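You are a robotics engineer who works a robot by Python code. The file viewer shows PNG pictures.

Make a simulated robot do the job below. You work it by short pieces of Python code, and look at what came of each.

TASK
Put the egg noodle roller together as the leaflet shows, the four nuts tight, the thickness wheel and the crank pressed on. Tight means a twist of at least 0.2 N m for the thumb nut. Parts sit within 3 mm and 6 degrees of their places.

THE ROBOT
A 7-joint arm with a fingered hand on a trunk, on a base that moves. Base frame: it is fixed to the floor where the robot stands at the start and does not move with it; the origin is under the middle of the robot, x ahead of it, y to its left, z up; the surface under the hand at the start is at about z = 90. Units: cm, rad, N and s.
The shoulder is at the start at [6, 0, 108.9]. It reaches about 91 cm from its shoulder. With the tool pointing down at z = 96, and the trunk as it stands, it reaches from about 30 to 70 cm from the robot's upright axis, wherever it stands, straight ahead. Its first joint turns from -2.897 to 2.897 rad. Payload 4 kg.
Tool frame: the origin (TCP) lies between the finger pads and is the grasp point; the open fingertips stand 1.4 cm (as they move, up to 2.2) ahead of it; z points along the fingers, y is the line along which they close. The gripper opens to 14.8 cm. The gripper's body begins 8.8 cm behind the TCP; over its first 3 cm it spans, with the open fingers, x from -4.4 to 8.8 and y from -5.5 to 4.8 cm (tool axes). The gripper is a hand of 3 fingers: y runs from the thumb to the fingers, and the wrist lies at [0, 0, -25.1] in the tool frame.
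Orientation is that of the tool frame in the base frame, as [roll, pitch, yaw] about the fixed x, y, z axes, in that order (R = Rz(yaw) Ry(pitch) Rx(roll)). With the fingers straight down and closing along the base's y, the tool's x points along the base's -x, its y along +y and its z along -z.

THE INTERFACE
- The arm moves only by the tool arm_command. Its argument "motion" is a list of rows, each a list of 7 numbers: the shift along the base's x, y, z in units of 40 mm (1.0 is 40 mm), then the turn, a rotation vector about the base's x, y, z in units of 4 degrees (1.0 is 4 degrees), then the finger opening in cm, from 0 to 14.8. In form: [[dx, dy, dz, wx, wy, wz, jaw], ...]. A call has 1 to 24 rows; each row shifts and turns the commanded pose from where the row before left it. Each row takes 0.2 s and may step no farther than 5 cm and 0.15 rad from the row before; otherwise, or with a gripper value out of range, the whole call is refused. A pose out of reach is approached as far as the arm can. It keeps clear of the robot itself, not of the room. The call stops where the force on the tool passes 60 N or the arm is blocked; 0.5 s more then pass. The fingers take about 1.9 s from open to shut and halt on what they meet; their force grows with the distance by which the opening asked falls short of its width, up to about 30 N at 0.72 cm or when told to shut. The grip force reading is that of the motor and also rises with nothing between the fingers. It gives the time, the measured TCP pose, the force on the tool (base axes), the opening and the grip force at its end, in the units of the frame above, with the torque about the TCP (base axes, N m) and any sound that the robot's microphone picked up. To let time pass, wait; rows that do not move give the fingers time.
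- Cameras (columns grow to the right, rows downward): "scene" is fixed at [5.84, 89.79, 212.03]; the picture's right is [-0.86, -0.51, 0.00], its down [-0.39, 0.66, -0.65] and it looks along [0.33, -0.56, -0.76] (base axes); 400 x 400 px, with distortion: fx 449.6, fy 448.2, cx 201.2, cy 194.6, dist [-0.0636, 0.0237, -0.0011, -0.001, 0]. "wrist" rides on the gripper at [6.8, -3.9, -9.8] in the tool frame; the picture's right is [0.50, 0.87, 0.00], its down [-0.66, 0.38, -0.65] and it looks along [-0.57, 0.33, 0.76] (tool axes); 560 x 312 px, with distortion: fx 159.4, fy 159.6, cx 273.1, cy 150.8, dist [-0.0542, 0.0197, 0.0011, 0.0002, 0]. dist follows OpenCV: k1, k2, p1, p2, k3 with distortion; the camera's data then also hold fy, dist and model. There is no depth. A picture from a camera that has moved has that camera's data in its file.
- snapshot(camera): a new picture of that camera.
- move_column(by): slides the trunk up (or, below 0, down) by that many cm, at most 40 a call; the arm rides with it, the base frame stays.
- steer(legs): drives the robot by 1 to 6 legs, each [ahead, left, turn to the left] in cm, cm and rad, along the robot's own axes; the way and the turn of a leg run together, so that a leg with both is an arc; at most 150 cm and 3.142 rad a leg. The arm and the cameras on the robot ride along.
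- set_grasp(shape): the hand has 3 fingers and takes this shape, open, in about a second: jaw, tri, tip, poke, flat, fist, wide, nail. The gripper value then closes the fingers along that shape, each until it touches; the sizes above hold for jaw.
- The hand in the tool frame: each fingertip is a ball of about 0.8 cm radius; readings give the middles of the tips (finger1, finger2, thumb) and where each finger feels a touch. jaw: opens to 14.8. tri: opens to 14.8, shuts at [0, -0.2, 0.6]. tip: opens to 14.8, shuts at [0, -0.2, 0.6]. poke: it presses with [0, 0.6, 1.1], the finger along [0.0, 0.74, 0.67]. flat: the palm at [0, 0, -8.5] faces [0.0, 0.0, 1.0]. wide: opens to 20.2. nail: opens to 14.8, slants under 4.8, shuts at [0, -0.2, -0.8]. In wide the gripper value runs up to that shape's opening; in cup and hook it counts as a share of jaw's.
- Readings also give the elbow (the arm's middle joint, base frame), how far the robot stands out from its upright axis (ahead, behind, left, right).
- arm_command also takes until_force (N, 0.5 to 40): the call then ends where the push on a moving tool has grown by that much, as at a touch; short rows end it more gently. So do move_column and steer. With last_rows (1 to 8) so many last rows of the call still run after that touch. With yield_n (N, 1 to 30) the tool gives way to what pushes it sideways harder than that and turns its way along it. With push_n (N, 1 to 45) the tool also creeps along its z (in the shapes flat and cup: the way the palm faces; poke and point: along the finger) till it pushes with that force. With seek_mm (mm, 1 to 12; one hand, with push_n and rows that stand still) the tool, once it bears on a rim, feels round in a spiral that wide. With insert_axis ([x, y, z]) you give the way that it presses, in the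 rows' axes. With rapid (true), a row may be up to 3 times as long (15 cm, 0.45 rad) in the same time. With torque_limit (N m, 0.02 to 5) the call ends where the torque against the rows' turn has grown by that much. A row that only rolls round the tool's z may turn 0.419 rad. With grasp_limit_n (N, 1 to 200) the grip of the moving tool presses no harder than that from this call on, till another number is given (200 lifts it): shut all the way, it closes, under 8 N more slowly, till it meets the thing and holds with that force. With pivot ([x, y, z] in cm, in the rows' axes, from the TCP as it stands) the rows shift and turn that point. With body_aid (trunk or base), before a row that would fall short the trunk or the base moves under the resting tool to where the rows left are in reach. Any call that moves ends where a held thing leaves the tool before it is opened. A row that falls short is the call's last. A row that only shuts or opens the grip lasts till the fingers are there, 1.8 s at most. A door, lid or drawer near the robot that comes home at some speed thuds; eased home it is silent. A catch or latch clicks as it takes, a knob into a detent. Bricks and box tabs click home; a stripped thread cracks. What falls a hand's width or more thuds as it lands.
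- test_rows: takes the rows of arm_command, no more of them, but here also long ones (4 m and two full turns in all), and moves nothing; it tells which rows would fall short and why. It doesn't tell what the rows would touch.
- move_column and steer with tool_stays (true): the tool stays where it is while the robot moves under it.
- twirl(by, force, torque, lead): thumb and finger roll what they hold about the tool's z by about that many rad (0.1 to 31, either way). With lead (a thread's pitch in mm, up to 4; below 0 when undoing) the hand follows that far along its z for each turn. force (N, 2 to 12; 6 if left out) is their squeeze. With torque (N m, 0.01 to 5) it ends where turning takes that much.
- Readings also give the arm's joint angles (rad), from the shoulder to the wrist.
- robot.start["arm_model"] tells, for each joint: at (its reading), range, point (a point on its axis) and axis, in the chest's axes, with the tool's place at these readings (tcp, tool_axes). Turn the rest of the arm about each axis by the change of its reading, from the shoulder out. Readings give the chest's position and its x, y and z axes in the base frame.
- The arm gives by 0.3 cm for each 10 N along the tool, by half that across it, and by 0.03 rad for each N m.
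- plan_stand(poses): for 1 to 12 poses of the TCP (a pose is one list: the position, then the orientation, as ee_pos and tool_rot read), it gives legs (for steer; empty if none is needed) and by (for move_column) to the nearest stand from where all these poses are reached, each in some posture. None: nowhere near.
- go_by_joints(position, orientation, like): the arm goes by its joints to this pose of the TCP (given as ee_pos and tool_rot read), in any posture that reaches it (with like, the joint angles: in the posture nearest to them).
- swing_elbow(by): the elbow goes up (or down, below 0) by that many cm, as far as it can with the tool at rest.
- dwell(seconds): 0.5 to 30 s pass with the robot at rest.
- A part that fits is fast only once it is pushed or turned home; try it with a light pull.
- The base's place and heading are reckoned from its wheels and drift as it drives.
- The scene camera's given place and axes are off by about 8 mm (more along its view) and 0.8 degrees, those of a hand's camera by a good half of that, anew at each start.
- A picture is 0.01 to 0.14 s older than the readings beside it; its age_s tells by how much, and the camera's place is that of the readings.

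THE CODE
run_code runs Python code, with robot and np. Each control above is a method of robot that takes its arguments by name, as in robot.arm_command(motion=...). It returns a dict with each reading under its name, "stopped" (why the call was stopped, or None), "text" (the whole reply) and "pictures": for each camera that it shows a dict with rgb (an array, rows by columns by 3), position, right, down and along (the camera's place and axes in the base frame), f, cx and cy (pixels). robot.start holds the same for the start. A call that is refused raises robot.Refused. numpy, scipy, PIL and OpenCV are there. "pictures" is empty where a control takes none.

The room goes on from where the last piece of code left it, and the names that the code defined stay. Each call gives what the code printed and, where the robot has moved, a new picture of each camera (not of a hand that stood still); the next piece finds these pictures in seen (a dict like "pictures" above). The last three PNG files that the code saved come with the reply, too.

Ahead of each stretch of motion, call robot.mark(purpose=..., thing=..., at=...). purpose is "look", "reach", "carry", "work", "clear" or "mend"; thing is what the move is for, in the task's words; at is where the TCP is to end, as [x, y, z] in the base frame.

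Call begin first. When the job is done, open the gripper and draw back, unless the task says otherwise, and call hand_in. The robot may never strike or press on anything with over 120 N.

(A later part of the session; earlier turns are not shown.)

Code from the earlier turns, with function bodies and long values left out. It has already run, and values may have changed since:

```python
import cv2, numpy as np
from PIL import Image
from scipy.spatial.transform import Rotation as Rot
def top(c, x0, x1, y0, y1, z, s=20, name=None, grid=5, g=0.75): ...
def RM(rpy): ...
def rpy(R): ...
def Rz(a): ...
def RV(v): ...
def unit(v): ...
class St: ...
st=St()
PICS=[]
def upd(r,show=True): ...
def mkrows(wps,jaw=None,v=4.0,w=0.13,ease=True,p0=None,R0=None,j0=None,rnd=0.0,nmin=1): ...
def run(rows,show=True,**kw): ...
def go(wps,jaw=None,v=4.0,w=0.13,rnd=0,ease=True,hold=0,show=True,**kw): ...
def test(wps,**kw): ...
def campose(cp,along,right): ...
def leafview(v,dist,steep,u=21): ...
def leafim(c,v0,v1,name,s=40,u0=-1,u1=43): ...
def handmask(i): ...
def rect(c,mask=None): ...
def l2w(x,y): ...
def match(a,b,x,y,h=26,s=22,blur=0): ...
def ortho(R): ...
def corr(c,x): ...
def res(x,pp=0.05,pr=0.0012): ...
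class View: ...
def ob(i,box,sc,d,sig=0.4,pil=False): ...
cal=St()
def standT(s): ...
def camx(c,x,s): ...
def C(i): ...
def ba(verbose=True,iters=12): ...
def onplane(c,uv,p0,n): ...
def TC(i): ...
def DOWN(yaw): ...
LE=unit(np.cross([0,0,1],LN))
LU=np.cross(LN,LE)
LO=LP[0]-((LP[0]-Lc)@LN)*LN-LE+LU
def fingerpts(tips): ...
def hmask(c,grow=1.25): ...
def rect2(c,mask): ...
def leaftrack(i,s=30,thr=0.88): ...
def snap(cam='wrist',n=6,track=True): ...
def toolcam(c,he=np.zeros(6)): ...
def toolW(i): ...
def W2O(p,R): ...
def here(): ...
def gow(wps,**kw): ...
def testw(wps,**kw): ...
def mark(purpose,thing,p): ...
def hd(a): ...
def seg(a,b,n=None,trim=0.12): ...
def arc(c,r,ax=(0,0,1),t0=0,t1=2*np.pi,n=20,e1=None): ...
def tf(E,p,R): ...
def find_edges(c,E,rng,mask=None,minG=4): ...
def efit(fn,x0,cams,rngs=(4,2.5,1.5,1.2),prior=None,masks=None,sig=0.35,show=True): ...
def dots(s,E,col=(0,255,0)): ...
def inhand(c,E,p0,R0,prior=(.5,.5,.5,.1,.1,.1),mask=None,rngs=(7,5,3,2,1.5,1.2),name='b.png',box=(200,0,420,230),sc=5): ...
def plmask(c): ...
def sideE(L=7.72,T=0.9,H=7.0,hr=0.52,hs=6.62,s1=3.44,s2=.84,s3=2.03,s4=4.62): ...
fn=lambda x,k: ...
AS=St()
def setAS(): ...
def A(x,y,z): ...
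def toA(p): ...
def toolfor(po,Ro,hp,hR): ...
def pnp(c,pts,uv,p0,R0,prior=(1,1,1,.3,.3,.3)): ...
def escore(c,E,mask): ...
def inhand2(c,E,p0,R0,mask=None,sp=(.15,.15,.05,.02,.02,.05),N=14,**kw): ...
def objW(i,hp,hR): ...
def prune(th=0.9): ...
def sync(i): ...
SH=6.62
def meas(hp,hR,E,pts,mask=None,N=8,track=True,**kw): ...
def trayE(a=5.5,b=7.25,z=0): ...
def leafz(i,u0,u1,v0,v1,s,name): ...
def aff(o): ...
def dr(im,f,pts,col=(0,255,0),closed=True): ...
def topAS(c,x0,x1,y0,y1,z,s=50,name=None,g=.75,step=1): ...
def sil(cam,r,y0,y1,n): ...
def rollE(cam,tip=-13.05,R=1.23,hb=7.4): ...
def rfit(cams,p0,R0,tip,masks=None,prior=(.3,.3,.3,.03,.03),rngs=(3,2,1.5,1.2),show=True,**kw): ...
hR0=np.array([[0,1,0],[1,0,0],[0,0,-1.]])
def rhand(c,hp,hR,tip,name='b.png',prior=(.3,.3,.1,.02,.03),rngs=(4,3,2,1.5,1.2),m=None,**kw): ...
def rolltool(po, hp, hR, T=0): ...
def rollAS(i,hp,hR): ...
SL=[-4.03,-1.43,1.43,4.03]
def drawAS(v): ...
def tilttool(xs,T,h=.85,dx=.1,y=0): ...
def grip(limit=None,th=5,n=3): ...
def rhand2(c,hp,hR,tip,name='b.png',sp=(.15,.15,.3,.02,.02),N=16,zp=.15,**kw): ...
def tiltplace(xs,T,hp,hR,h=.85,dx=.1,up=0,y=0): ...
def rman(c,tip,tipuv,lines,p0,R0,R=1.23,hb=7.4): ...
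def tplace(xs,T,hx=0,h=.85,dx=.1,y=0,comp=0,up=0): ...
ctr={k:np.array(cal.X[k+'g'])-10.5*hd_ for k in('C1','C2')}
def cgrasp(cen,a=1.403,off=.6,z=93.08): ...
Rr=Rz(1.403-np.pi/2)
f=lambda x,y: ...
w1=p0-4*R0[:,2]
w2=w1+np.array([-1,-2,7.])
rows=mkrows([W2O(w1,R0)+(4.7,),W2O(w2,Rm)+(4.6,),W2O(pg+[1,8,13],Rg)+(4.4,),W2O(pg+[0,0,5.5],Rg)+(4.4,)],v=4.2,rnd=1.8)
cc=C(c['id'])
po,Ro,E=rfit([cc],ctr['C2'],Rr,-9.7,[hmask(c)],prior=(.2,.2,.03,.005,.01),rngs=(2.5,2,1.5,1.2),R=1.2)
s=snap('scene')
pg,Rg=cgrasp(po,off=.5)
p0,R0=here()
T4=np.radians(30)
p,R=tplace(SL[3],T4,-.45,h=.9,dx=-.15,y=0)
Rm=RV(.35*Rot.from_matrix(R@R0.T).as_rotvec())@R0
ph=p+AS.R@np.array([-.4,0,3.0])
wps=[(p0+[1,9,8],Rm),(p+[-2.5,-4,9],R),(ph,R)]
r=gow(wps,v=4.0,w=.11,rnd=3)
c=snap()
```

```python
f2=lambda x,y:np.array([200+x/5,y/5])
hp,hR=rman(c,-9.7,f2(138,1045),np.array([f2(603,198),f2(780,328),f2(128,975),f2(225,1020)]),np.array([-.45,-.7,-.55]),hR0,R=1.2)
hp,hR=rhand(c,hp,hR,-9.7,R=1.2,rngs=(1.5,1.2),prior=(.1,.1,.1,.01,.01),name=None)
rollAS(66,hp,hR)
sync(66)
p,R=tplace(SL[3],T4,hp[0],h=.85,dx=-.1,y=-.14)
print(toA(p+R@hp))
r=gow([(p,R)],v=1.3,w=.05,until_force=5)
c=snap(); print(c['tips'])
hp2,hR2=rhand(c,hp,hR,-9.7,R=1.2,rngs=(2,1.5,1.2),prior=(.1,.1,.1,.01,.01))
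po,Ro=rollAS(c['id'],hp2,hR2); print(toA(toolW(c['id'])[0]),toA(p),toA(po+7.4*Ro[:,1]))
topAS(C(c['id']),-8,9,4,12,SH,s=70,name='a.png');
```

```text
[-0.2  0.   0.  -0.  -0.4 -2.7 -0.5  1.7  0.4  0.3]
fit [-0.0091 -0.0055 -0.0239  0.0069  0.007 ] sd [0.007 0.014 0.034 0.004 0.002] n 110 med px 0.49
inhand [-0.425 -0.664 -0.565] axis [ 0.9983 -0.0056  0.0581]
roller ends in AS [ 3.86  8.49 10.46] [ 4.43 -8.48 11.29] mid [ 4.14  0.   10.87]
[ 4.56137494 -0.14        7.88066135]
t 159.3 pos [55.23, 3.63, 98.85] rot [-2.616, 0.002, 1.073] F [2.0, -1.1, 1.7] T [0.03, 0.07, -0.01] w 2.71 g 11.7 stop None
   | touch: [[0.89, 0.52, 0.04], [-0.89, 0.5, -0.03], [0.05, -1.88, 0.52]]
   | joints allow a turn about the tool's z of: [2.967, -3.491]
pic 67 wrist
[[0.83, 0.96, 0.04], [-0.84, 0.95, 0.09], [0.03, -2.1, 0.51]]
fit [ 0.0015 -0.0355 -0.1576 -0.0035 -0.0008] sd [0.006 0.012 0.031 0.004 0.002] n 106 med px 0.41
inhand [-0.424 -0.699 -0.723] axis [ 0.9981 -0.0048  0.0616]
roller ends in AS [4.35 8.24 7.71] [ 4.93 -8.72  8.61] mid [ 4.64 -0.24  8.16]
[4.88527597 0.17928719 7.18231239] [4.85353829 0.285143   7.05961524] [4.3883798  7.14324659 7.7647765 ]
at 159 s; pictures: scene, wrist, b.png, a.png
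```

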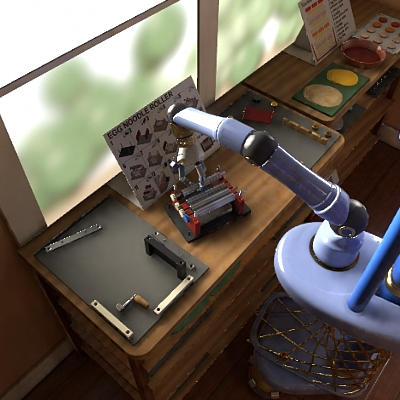

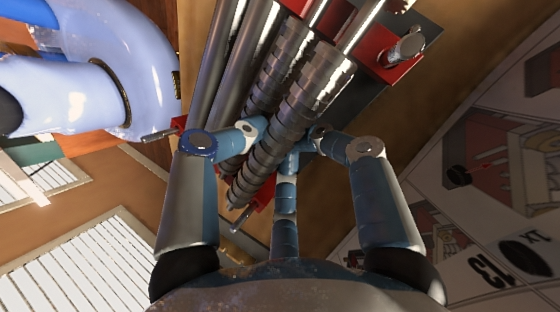

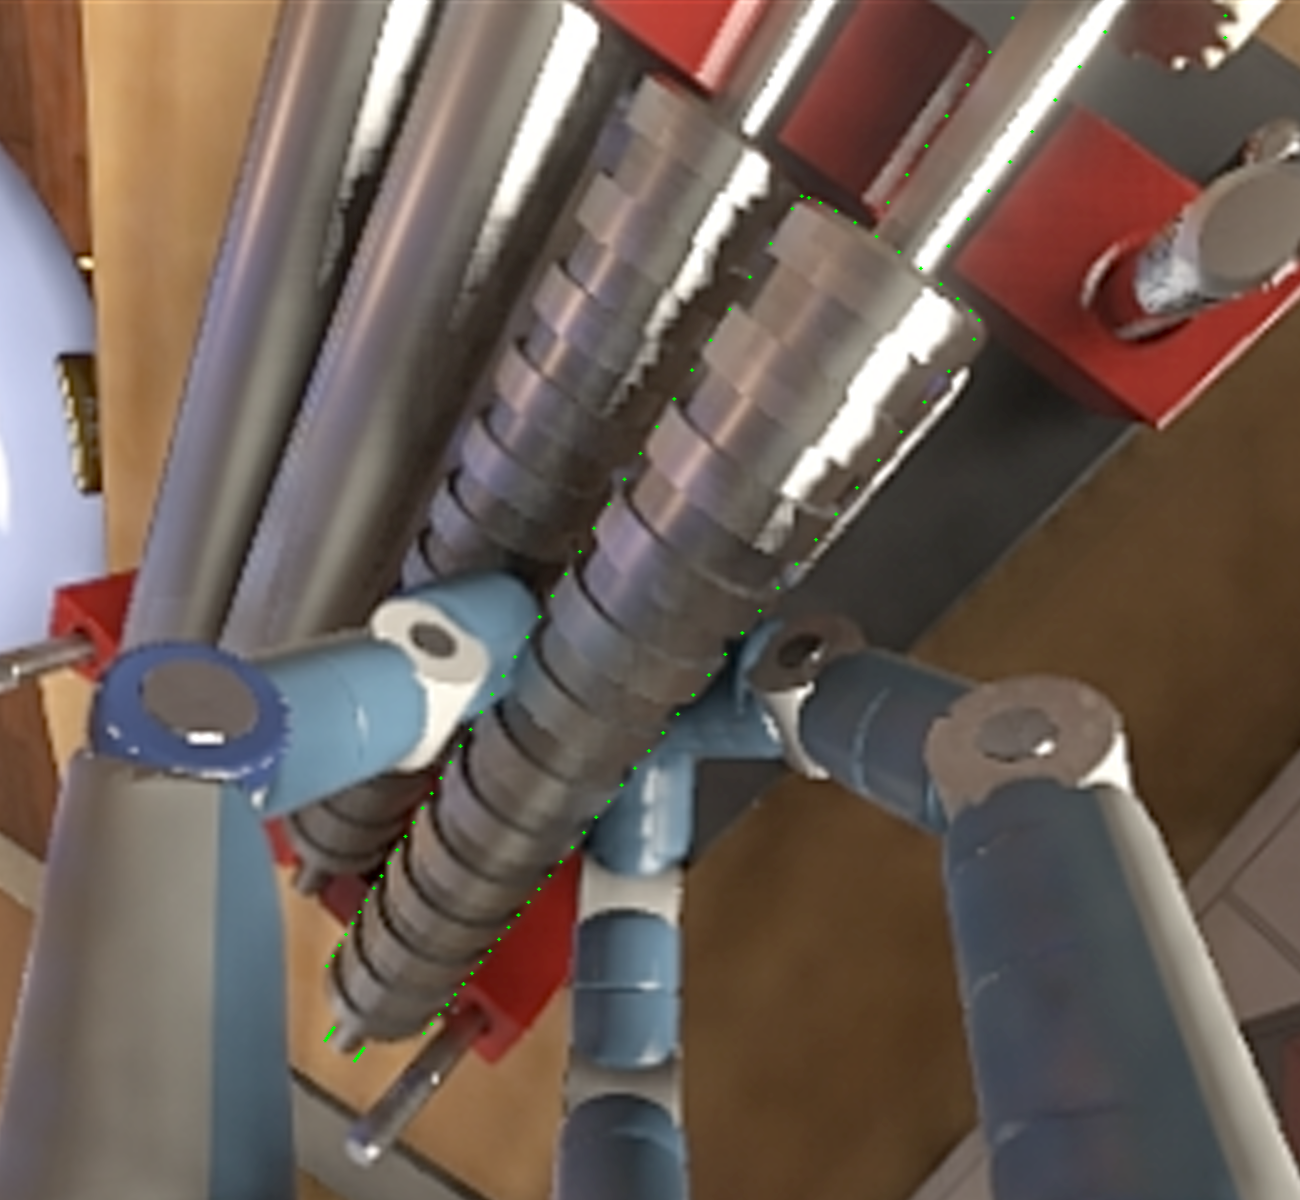

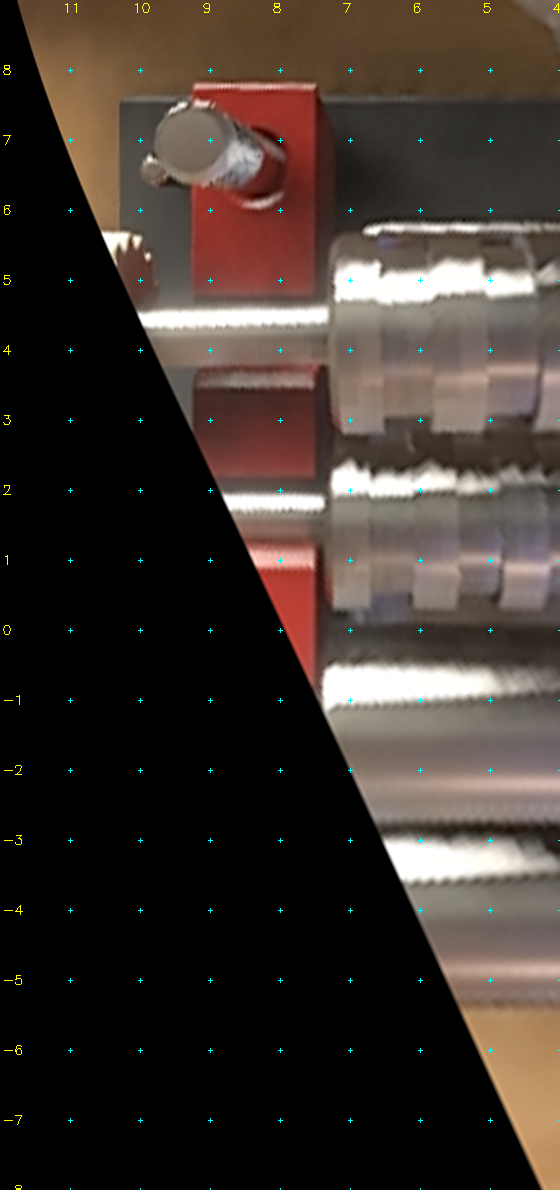

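```python
p0,R0=here()
p=p0+AS.R@np.array([0,.12,.12])
rows=mkrows([W2O(p,R0)],v=.2,ease=False)
rows+=[[0]*6+[j] for j in (2.9,3.1,3.3,3.5,3.7,3.9,4.1,4.4,4.8,4.8)]
r=run(rows)
c=snap(); print(c['tips'])
drawAS(View(C(c['id']),(160,0,460,260),4)).save('a.png')
s=snap('scene'); View(C(s['id']),(160,160,260,250),10).save('b.png')
```

```text
t 162.1 pos [55.16, 3.75, 98.89] rot [-2.62, 0.002, 1.073] F [2.0, -0.9, -0.1] T [0.01, -0.01, 0.01] w 4.94 g 0.0 stop None
   | mean force: [2.62, -1.67, -0.45]
   | touch: [[3.04, 0.8, 0.78], [-3.0, 1.05, 0.87], -]
   | joints allow a turn about the tool's z of: [2.967, -3.491]
pic 68 wrist
[[3.02, 1.57, 0.57], [-3.01, 1.63, 0.62], [-0.03, -3.18, 0.65]]
pic 69 scene
at 162 s; pictures: scene, wrist, a.png, b.png
```

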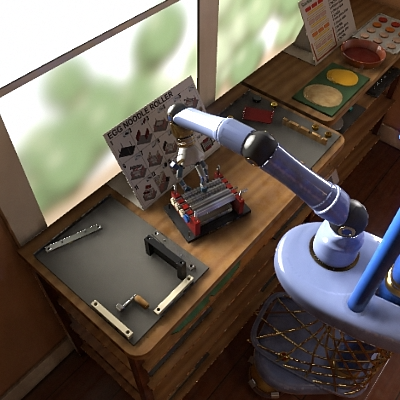

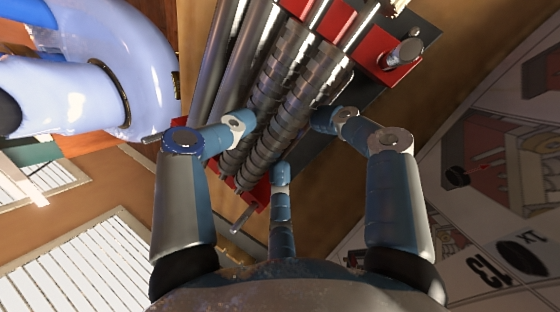

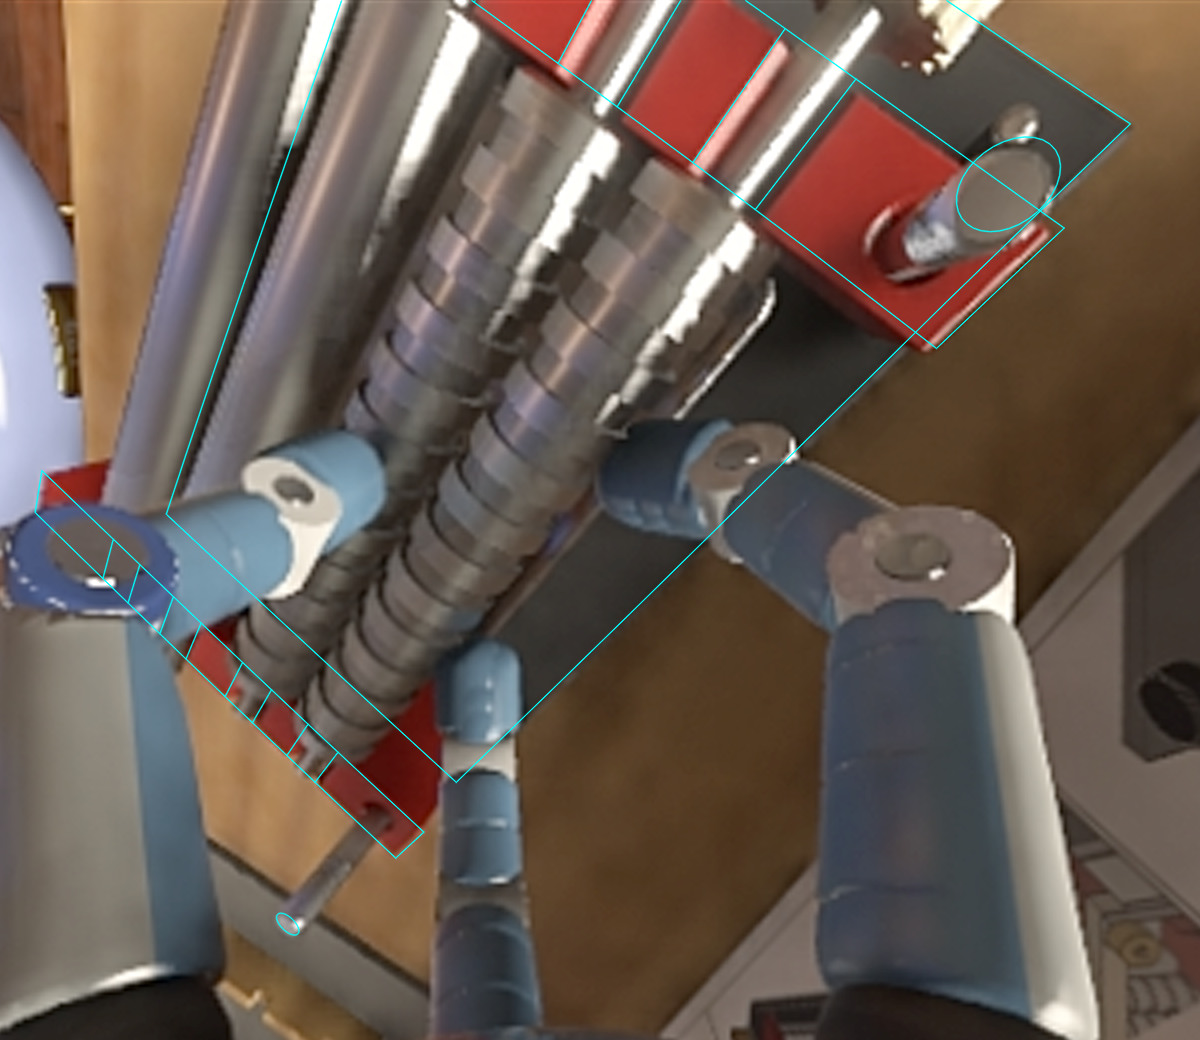

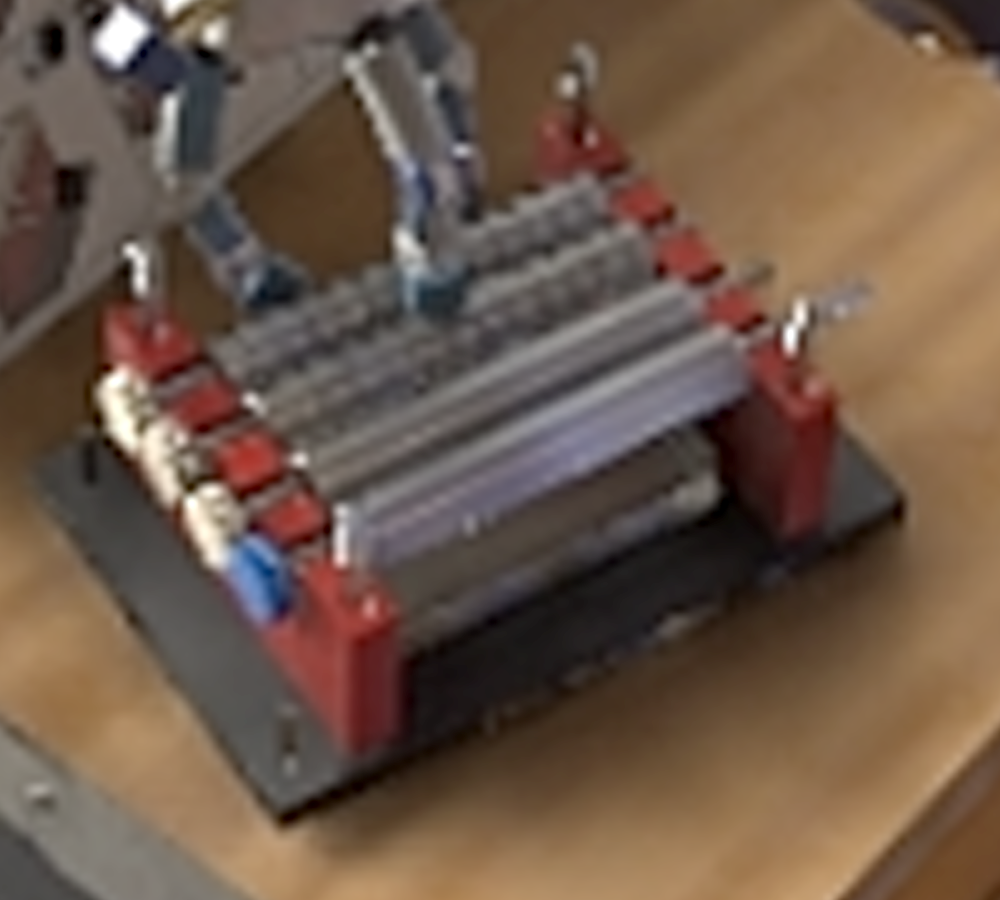

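```python
for i,c_ in (PICS.items() if isinstance(PICS,dict) else enumerate(PICS)):
    if c_['cam']=='wrist' and i<46:
        cc=C(i); print(i,c_.get('stand'),cc['position'].round(1),np.round(cc['along'],2))
print(LO,LE,LU)
im=leafz(5,0,43,8,21,34,'a.png')
```

```text
1 0 [ 18.1 -27.4 129.3] [ 0.57  0.32 -0.75]
2 0 [ 42.7 -15.7 124.6] [ 0.85  0.14 -0.51]
4 0 [ 62.8  -3.5 117.4] [ 0.98 -0.19 -0.04]
5 0 [ 59.8  -2.7 110.8] [ 0.98 -0.19 -0.12]
6 0 [ 56.9  -2.6 107.4] [ 0.91 -0.17 -0.37]
7 0 [ 54.1 -11.3 120.6] [ 0.63  0.19 -0.75]
8 1 [ 61.2  23.6 120.6] [ 0.63  0.19 -0.75]
10 1 [ 65.9  20.5 110.1] [ 0.63  0.19 -0.76]
11 1 [ 65.7  20.5 105.7] [ 0.63  0.19 -0.75]
12 1 [ 65.7  20.5 105.7] [ 0.63  0.19 -0.75]
13 1 [ 65.9  20.5 105.6] [ 0.63  0.19 -0.75]
14 1 [ 61.   21.4 114.2] [ 0.63  0.19 -0.75]
15 1 [ 38.5   3.5 120. ] [ 0.65 -0.04 -0.76]
16 1 [ 38.5  -2.5 118.2] [ 0.68  0.05 -0.73]
17 1 [ 38.5  -2.4 118.2] [ 0.68  0.04 -0.73]
18 1 [ 38.3  -3.8 118.2] [ 0.67  0.18 -0.72]
19 1 [ 39.   -2.8 118.1] [ 0.64  0.1  -0.76]
20 1 [ 38.9  -2.4 117.1] [ 0.64  0.08 -0.77]
21 1 [ 39.1  -2.7 107. ] [ 0.63  0.08 -0.78]
22 1 [ 73.4  50.3 110.6] [ 0.22 -0.62 -0.75]
24 1 [ 70.3  49.1 112.6] [ 0.22 -0.62 -0.75]
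25 1 [ 47.3  13.  118.7] [ 0.62  0.01 -0.78]
26 1 [ 47.6  14.1 117.9] [ 0.62 -0.06 -0.78]
27 1 [ 47.7  13.8 107. ] [ 0.62 -0.06 -0.78]
28 1 [ 61.1  47.5 106.6] [ 0.37 -0.54 -0.75]
29 1 [ 61.1  47.1 102.7] [ 0.37 -0.54 -0.76]
30 1 [ 61.1  47.2 105.7] [ 0.38 -0.54 -0.75]
31 1 [ 50.9  13.2 111.3] [ 0.02 -0.67 -0.74]
32 1 [ 50.6  13.2 103.8] [ 0.01 -0.67 -0.74]
33 1 [ 50.5  13.1 109.6] [ 0.02 -0.67 -0.74]
34 1 [ 51.9  12.3 103.9] [ 0.02 -0.66 -0.75]
35 1 [ 43.5   3.7 117.3] [ 0.21 -0.62 -0.76]
36 2 [ 37.4 -30.7 117.3] [ 0.21 -0.62 -0.76]
38 2 [ 38.  -32.3 104.1] [ 0.21 -0.62 -0.76]
39 2 [ 37.9 -32.3 104. ] [ 0.21 -0.62 -0.76]
40 2 [ 38.  -32.4 107.6] [ 0.21 -0.62 -0.76]
41 2 [ 37.8 -32.5 103. ] [ 0.22 -0.62 -0.76]
42 2 [ 37.7 -32.5 106.9] [ 0.22 -0.62 -0.76]
43 2 [ 47.   14.9 108.8] [ 0.03 -0.64 -0.77]
44 2 [ 46.8  14.9 105.4] [ 0.03 -0.64 -0.77]
45 2 [ 46.6  14.9 115.7] [ 0.03 -0.64 -0.77]
[ 84.48232835  15.27308549 116.65841053] [-0.17661499 -0.98428001  0.        ] [ 0.48993481 -0.0879118   0.86731505]
at 162 s; pictures: a.png
```

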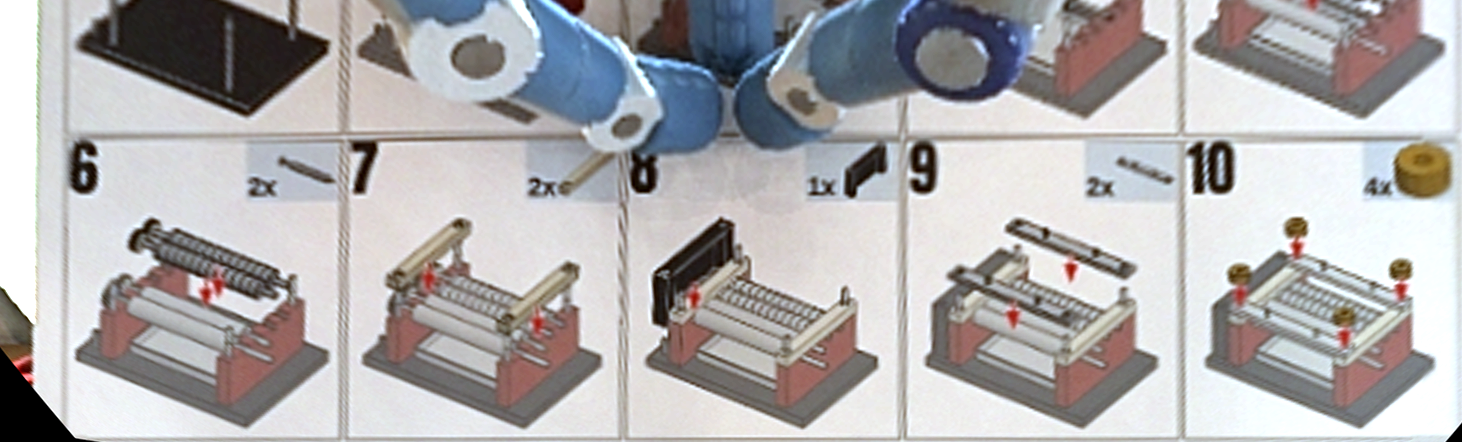

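```python
leafz(5,10,27,12,21,85,'a.png')
im1=top(C(28),36,64,18,60,92.2,s=30)
im2=top(C(35),36,64,18,60,92.2,s=30)
Image.fromarray(im1).save('b.png')
View(C(28),None,2.6).save('c.png')
```

```text
at 162 s; pictures: a.png, b.png, c.png
```

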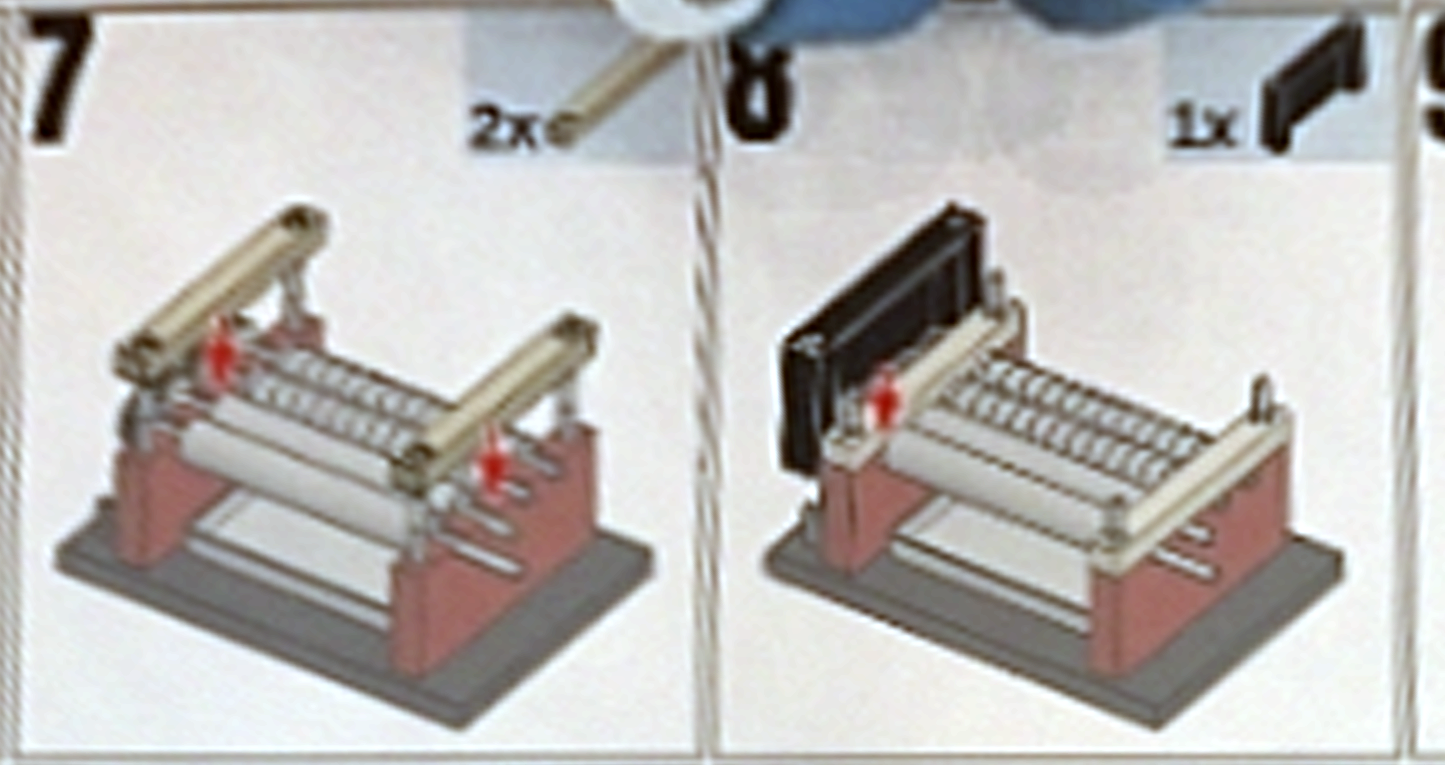

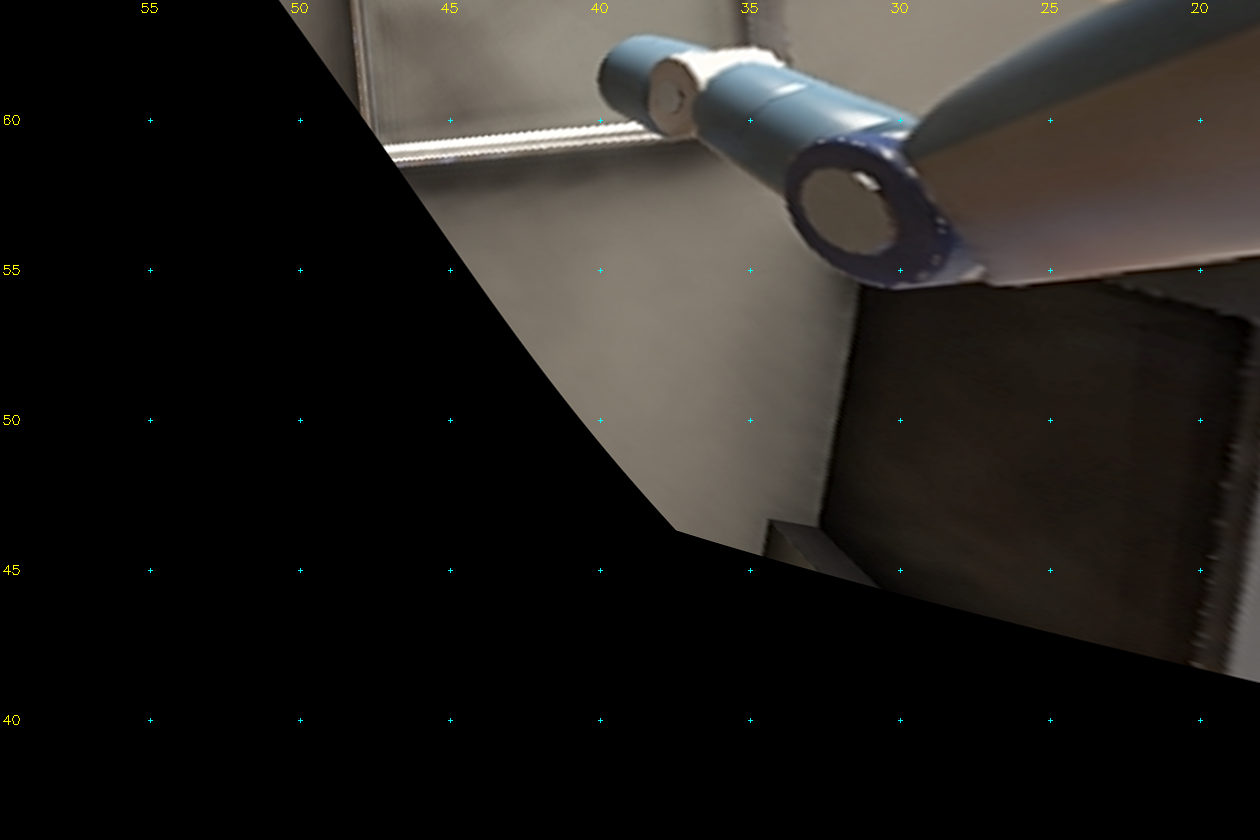

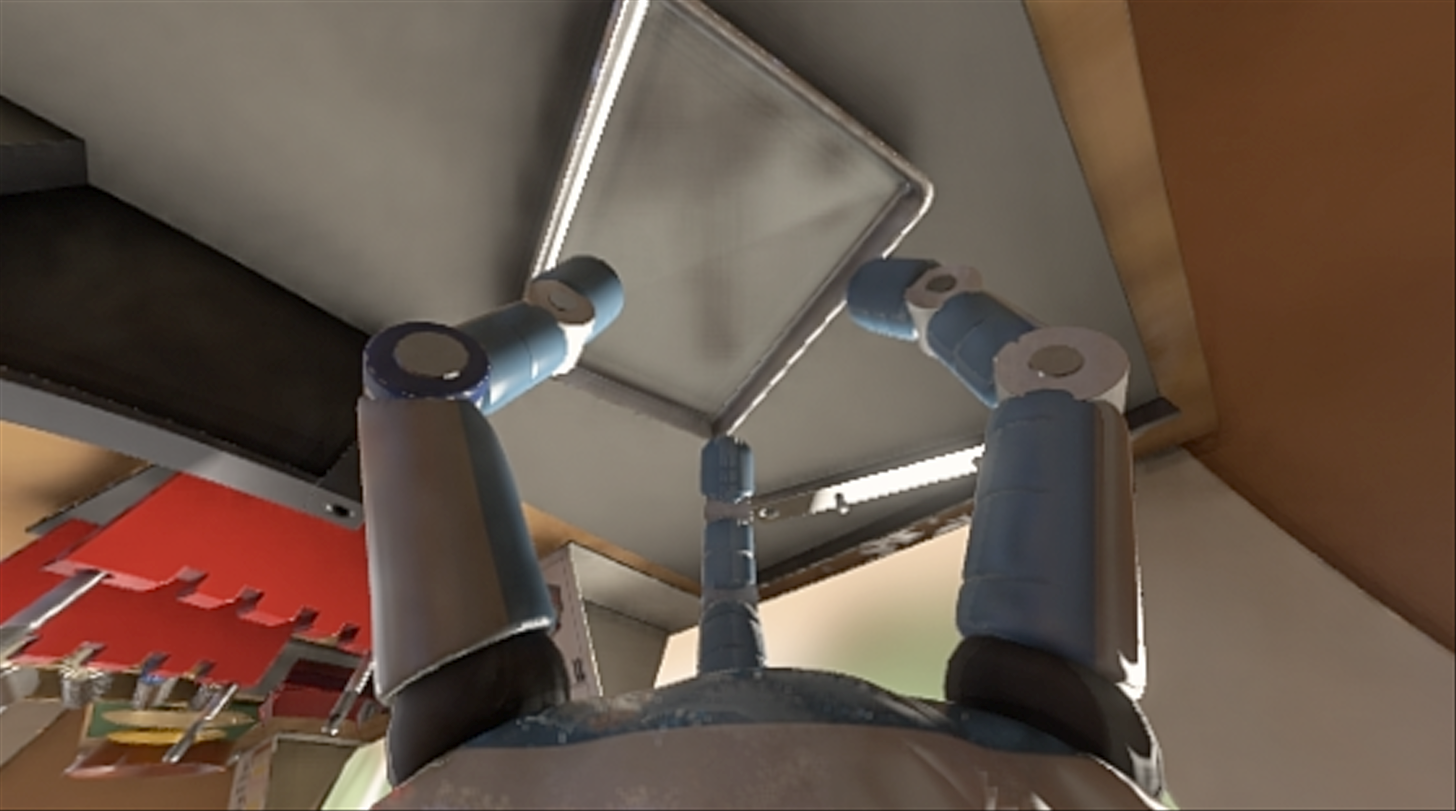

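```python
s=PICS[69]
View(C(69),(30,190,220,350),7).save('a.png')
top(C(69),34,92,18,62,92.2,s=20,name='b.png')
View(C(7),(0,0,280,200),5).save('c.png')
```

```text
at 162 s; pictures: a.png, b.png, c.png
```

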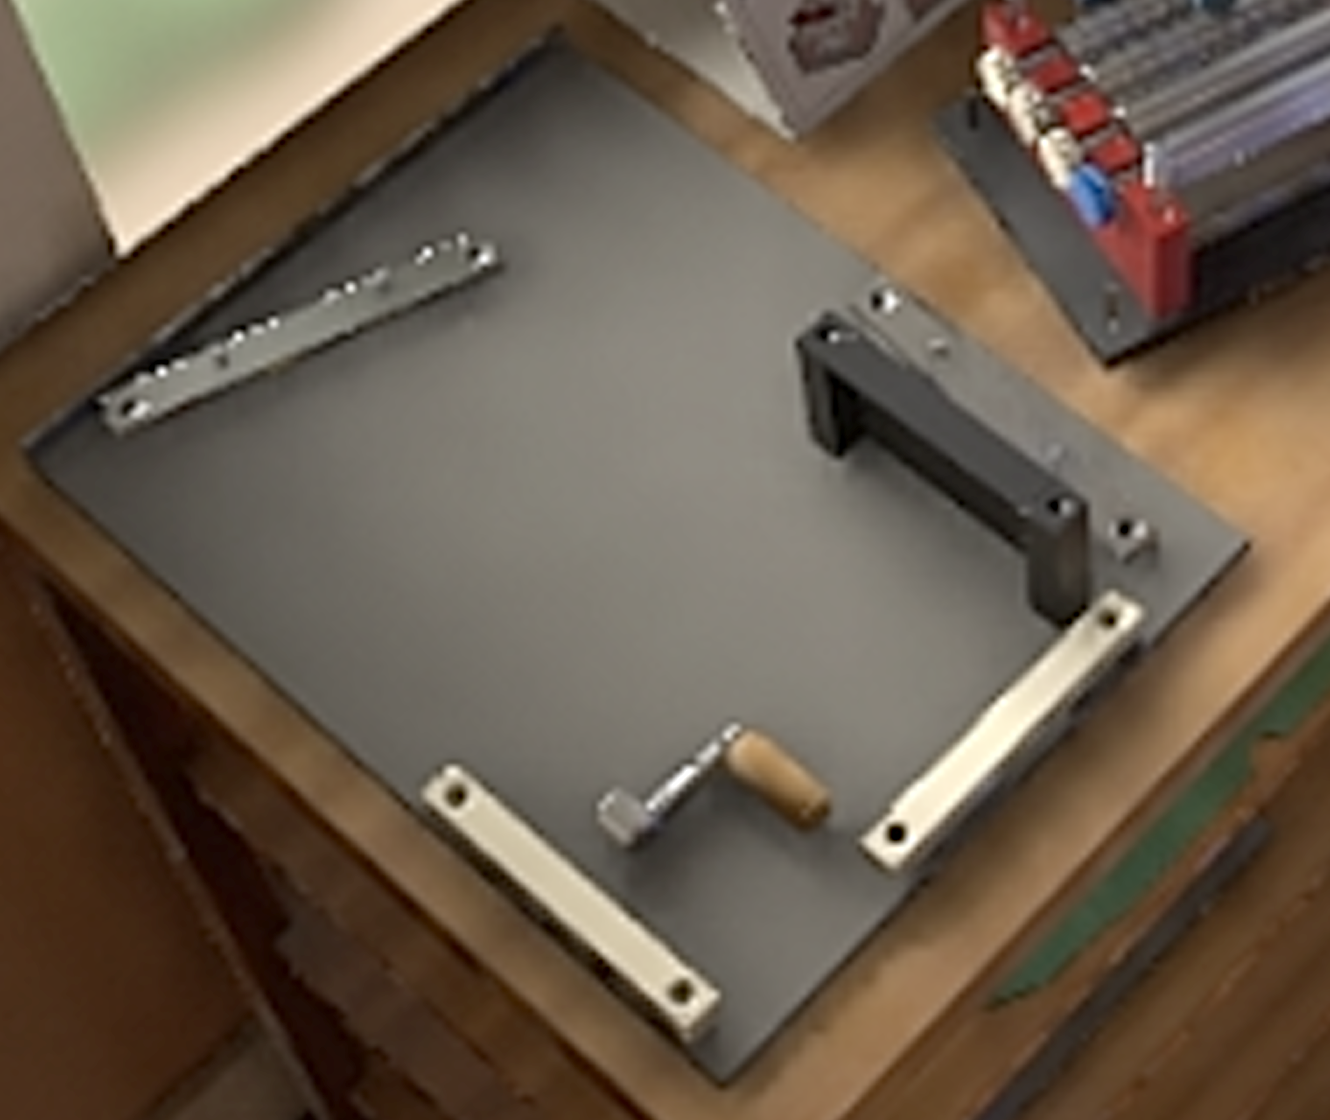

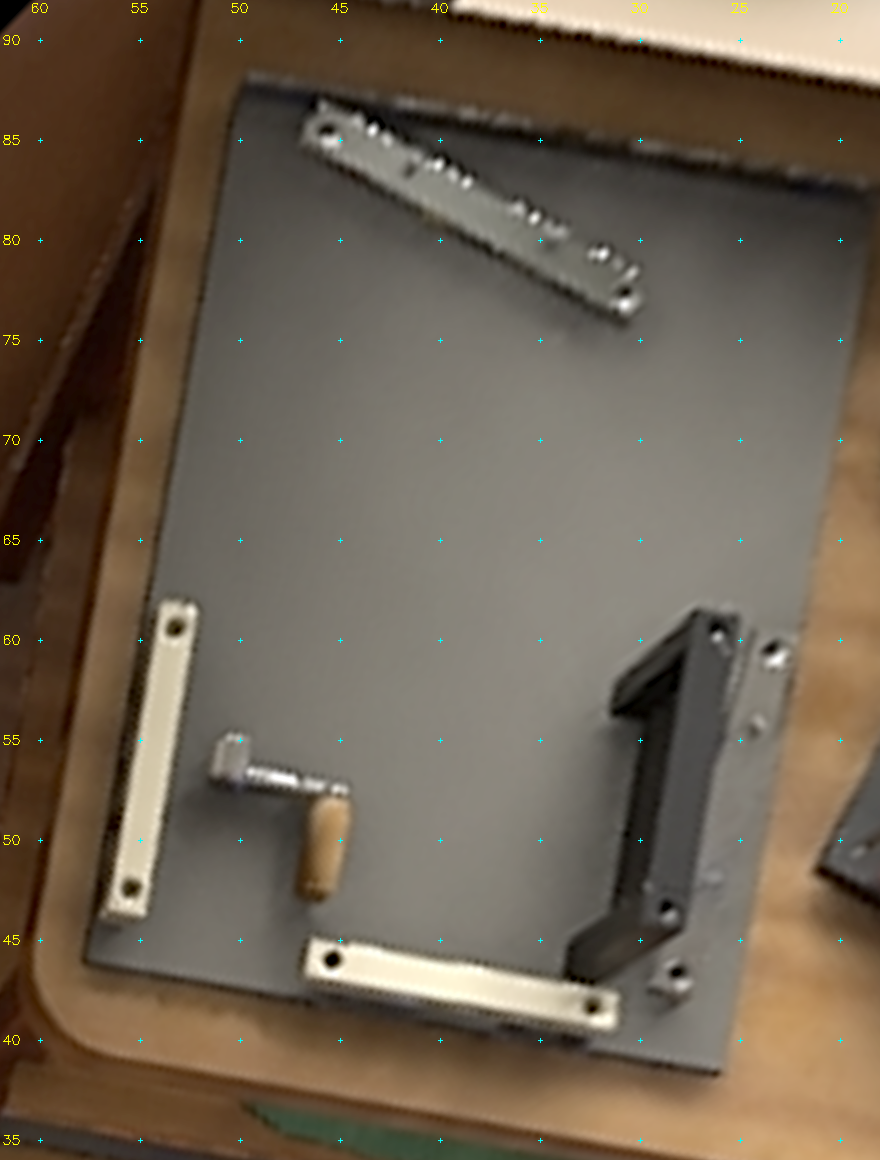

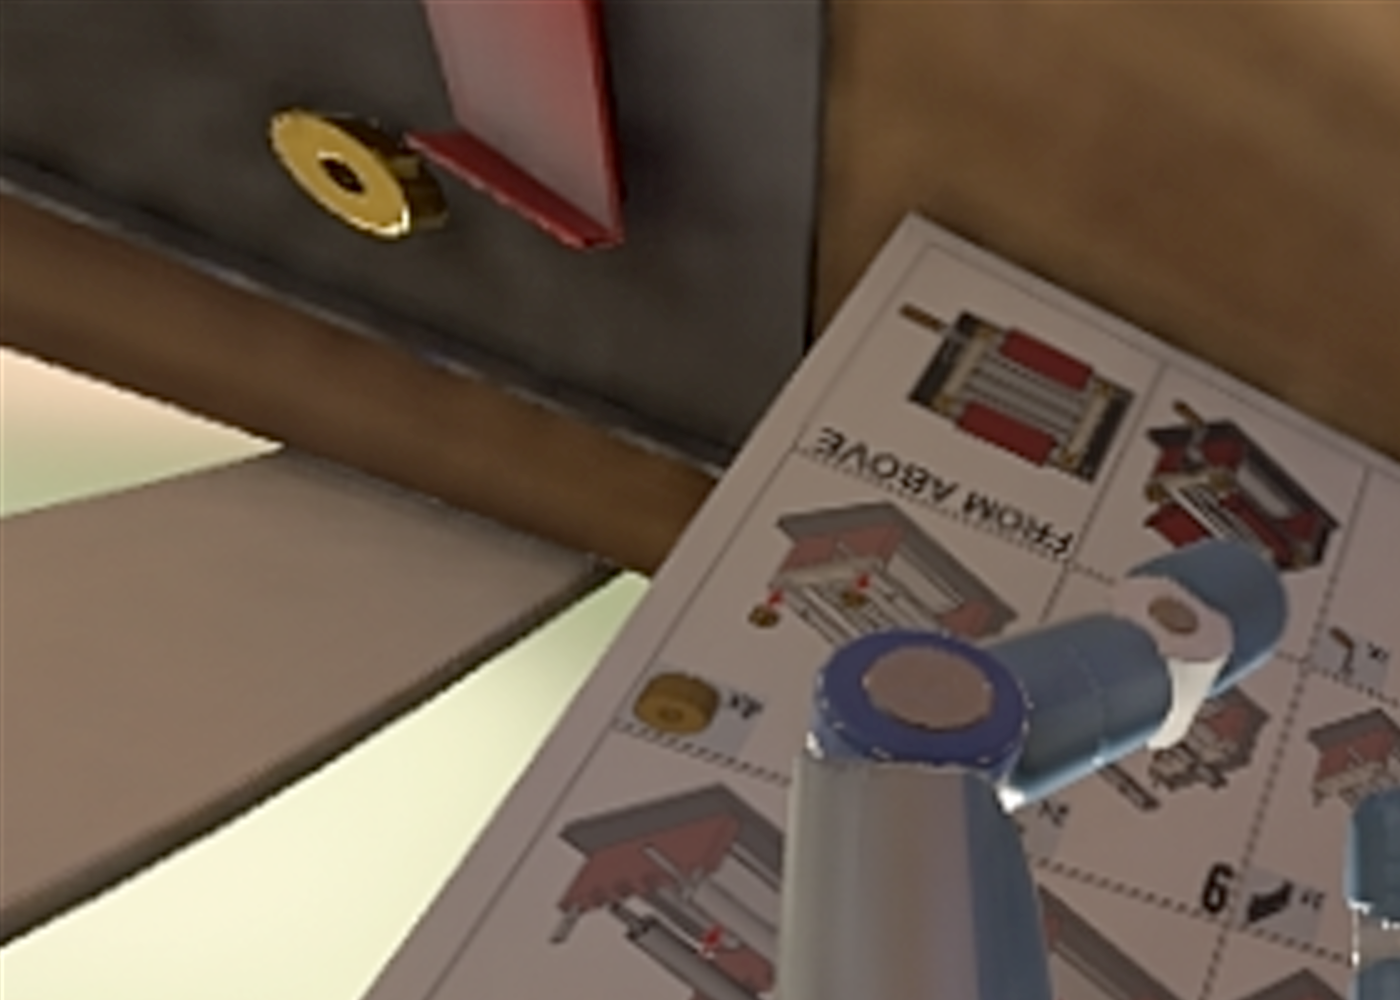

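```python
p0,R0=here()
w1=p0+AS.R@np.array([.9,0,.9]); w2=w1-3*R0[:,2]
Rc2=DOWN(1.40)
w3=np.array([44,4.,109]); w4=np.array([38.0,4.5,108])
mark('clear','second grooved cutter',w4)
r=gow([(w1,R0,4.8),(w2,R0,4.8),(w2+[-1.5,0,5.5],RV(.3*Rot.from_matrix(Rc2@R0.T).as_rotvec())@R0,4.4),(w4,Rc2,3.2)],v=3.5,rnd=1.2)
c=snap()
drawAS(View(C(c['id']),(160,0,560,260),3.5)).save('a.png')
print(st.r['text'])
```

```text
t 164.6 pos [38.38, 4.68, 107.98] rot [3.135, -0.003, 1.401] F [0.0, -0.8, 1.5] T [-0.02, 0.0, -0.03] w 3.21 g 0.1 stop None
   | joints allow a turn about the tool's z of: [2.618, -4.538]
pic 70 wrist
clock: 164.6
ee_pos: [38.38, 4.68, 107.98]
tool_rot: [3.135, -0.003, 1.401]
force: [0.0, -0.8, 1.5]
ft_torque: [-0.02, 0.0, -0.03]
gripper_width: 3.21
gripper_force: 0.1
shape: jaw
fingertips: [[2.07, 1.18, 0.57], [-2.15, 1.15, 0.55], [-0.02, -2.4, 0.63]]
joint angles: [-0.826, -0.133, -0.639, 2.091, -0.086, 1.152, 0.403]
elbow: [7.61, -2.11, 142.92]
joints allow a turn about the tool's z of: [2.618, -4.538]
trunk travel left (down, up): [-52.5, 6.5]
robot x, y, heading: [1.55, 0.55, 0.009]
stands out: [42.0, 29.4, 32.0, 26.7]
chest position: [1.33, 0.42, 108.99]
chest axes: [[1.0, 0.0058, -0.0001], [-0.0058, 1.0, -0.0001], [0.0001, 0.0001, 1.0]]
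at 165 s; pictures: scene, wrist, a.png
```

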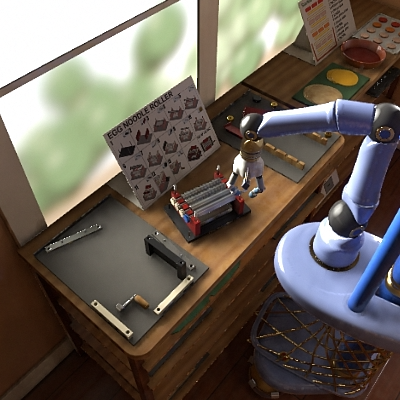

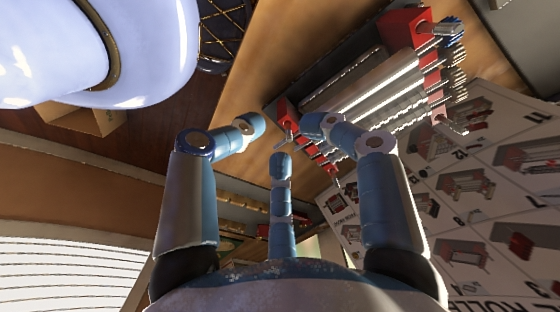

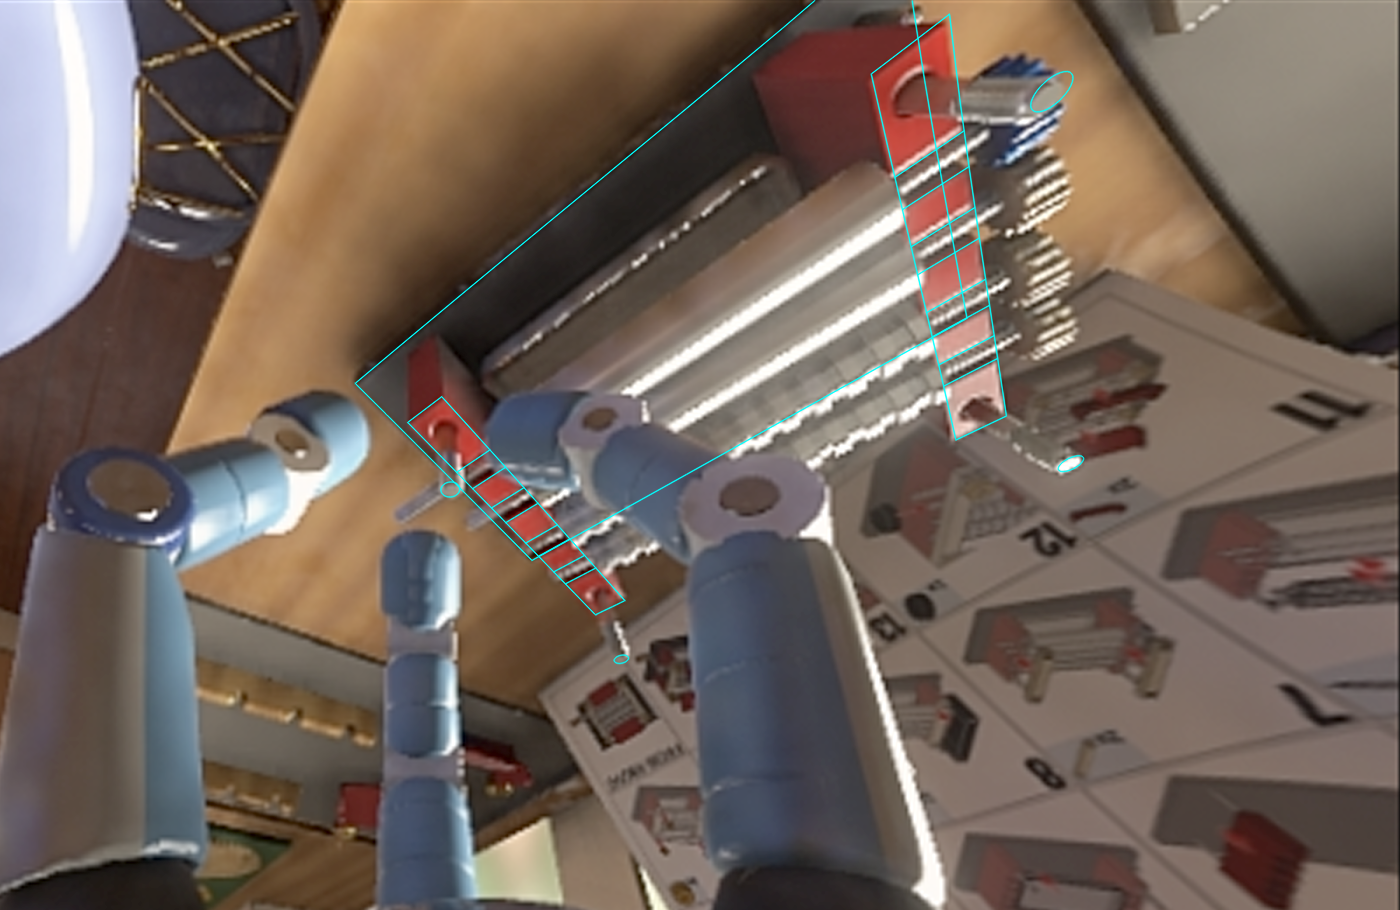

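```python
leaftrack(70)
robot.mark(purpose='reach',thing='cream cap',at=[43.6,40.1,99.0])
r=robot.steer(legs=[[6.3,35.5,0]]); upd(r); print(r['text'])
cal.cur=3; cal.stand[3]=np.zeros(3)
c=snap(); leaftrack(c['id']); ba(False,iters=6); prune(); setAS()
drawAS(View(C(c['id']),None,2.5)).save('a.png')
```

```text
leaf 70 17 [-0.02  0.07]
t 167.4 pos [44.63, 41.39, 108.02] rot [3.14, -0.003, 1.4] F [-0.7, -1.1, 0.8] T [-0.02, 0.01, -0.01] w 3.17 g 0.2 stop None
clock: 167.4
ee_pos: [44.63, 41.39, 108.02]
tool_rot: [3.14, -0.003, 1.4]
force: [-0.7, -1.1, 0.8]
ft_torque: [-0.02, 0.01, -0.01]
gripper_width: 3.17
gripper_force: 0.2
shape: jaw
fingertips: [[2.07, 1.18, 0.57], [-2.15, 1.15, 0.55], [-0.02, -2.4, 0.63]]
joint angles: [-0.826, -0.129, -0.641, 2.087, -0.082, 1.155, 0.4]
elbow: [14.2, 34.51, 142.51]
trunk travel left (down, up): [-52.5, 6.5]
robot x, y, heading: [7.71, 37.08, 0.004]
stands out: [42.1, 31.8, 32.0, 32.4]
chest position: [7.66, 36.96, 108.96]
chest axes: [[1.0, 0.0072, 0.0001], [-0.0072, 1.0, -0.0002], [-0.0001, 0.0002, 1.0]]
pic 71 wrist
leaf 71 5 [-0.06 -0.04]
he [-0.5509  0.1241 -0.157  -0.0043 -0.0063 -0.0064] sd [0.019  0.0329 0.0332 0.0005 0.0006 0.0005]
sc [ 0.1495  0.2259  0.0996 -0.0017  0.0147 -0.0003] chi 330.4 1616 prior 118.9 tips [ 2.2  1.  -2.3  0.2 -1.3 -1.4 -0.6 -0.5 -1.1  1.3 -0.7 -1.8]
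{1: array([-0.3147, -0.0593,  0.0017]), 2: array([-0.3046, -0.1175,  0.0042]), 3: array([-0.1559, -0.3563,  0.0081])}
pruned 1
AS [50.484  5.652 91.685] -0.4938 hx 6.621 hy 8.514 top 102.22
at 167 s; pictures: scene, wrist, a.png
```

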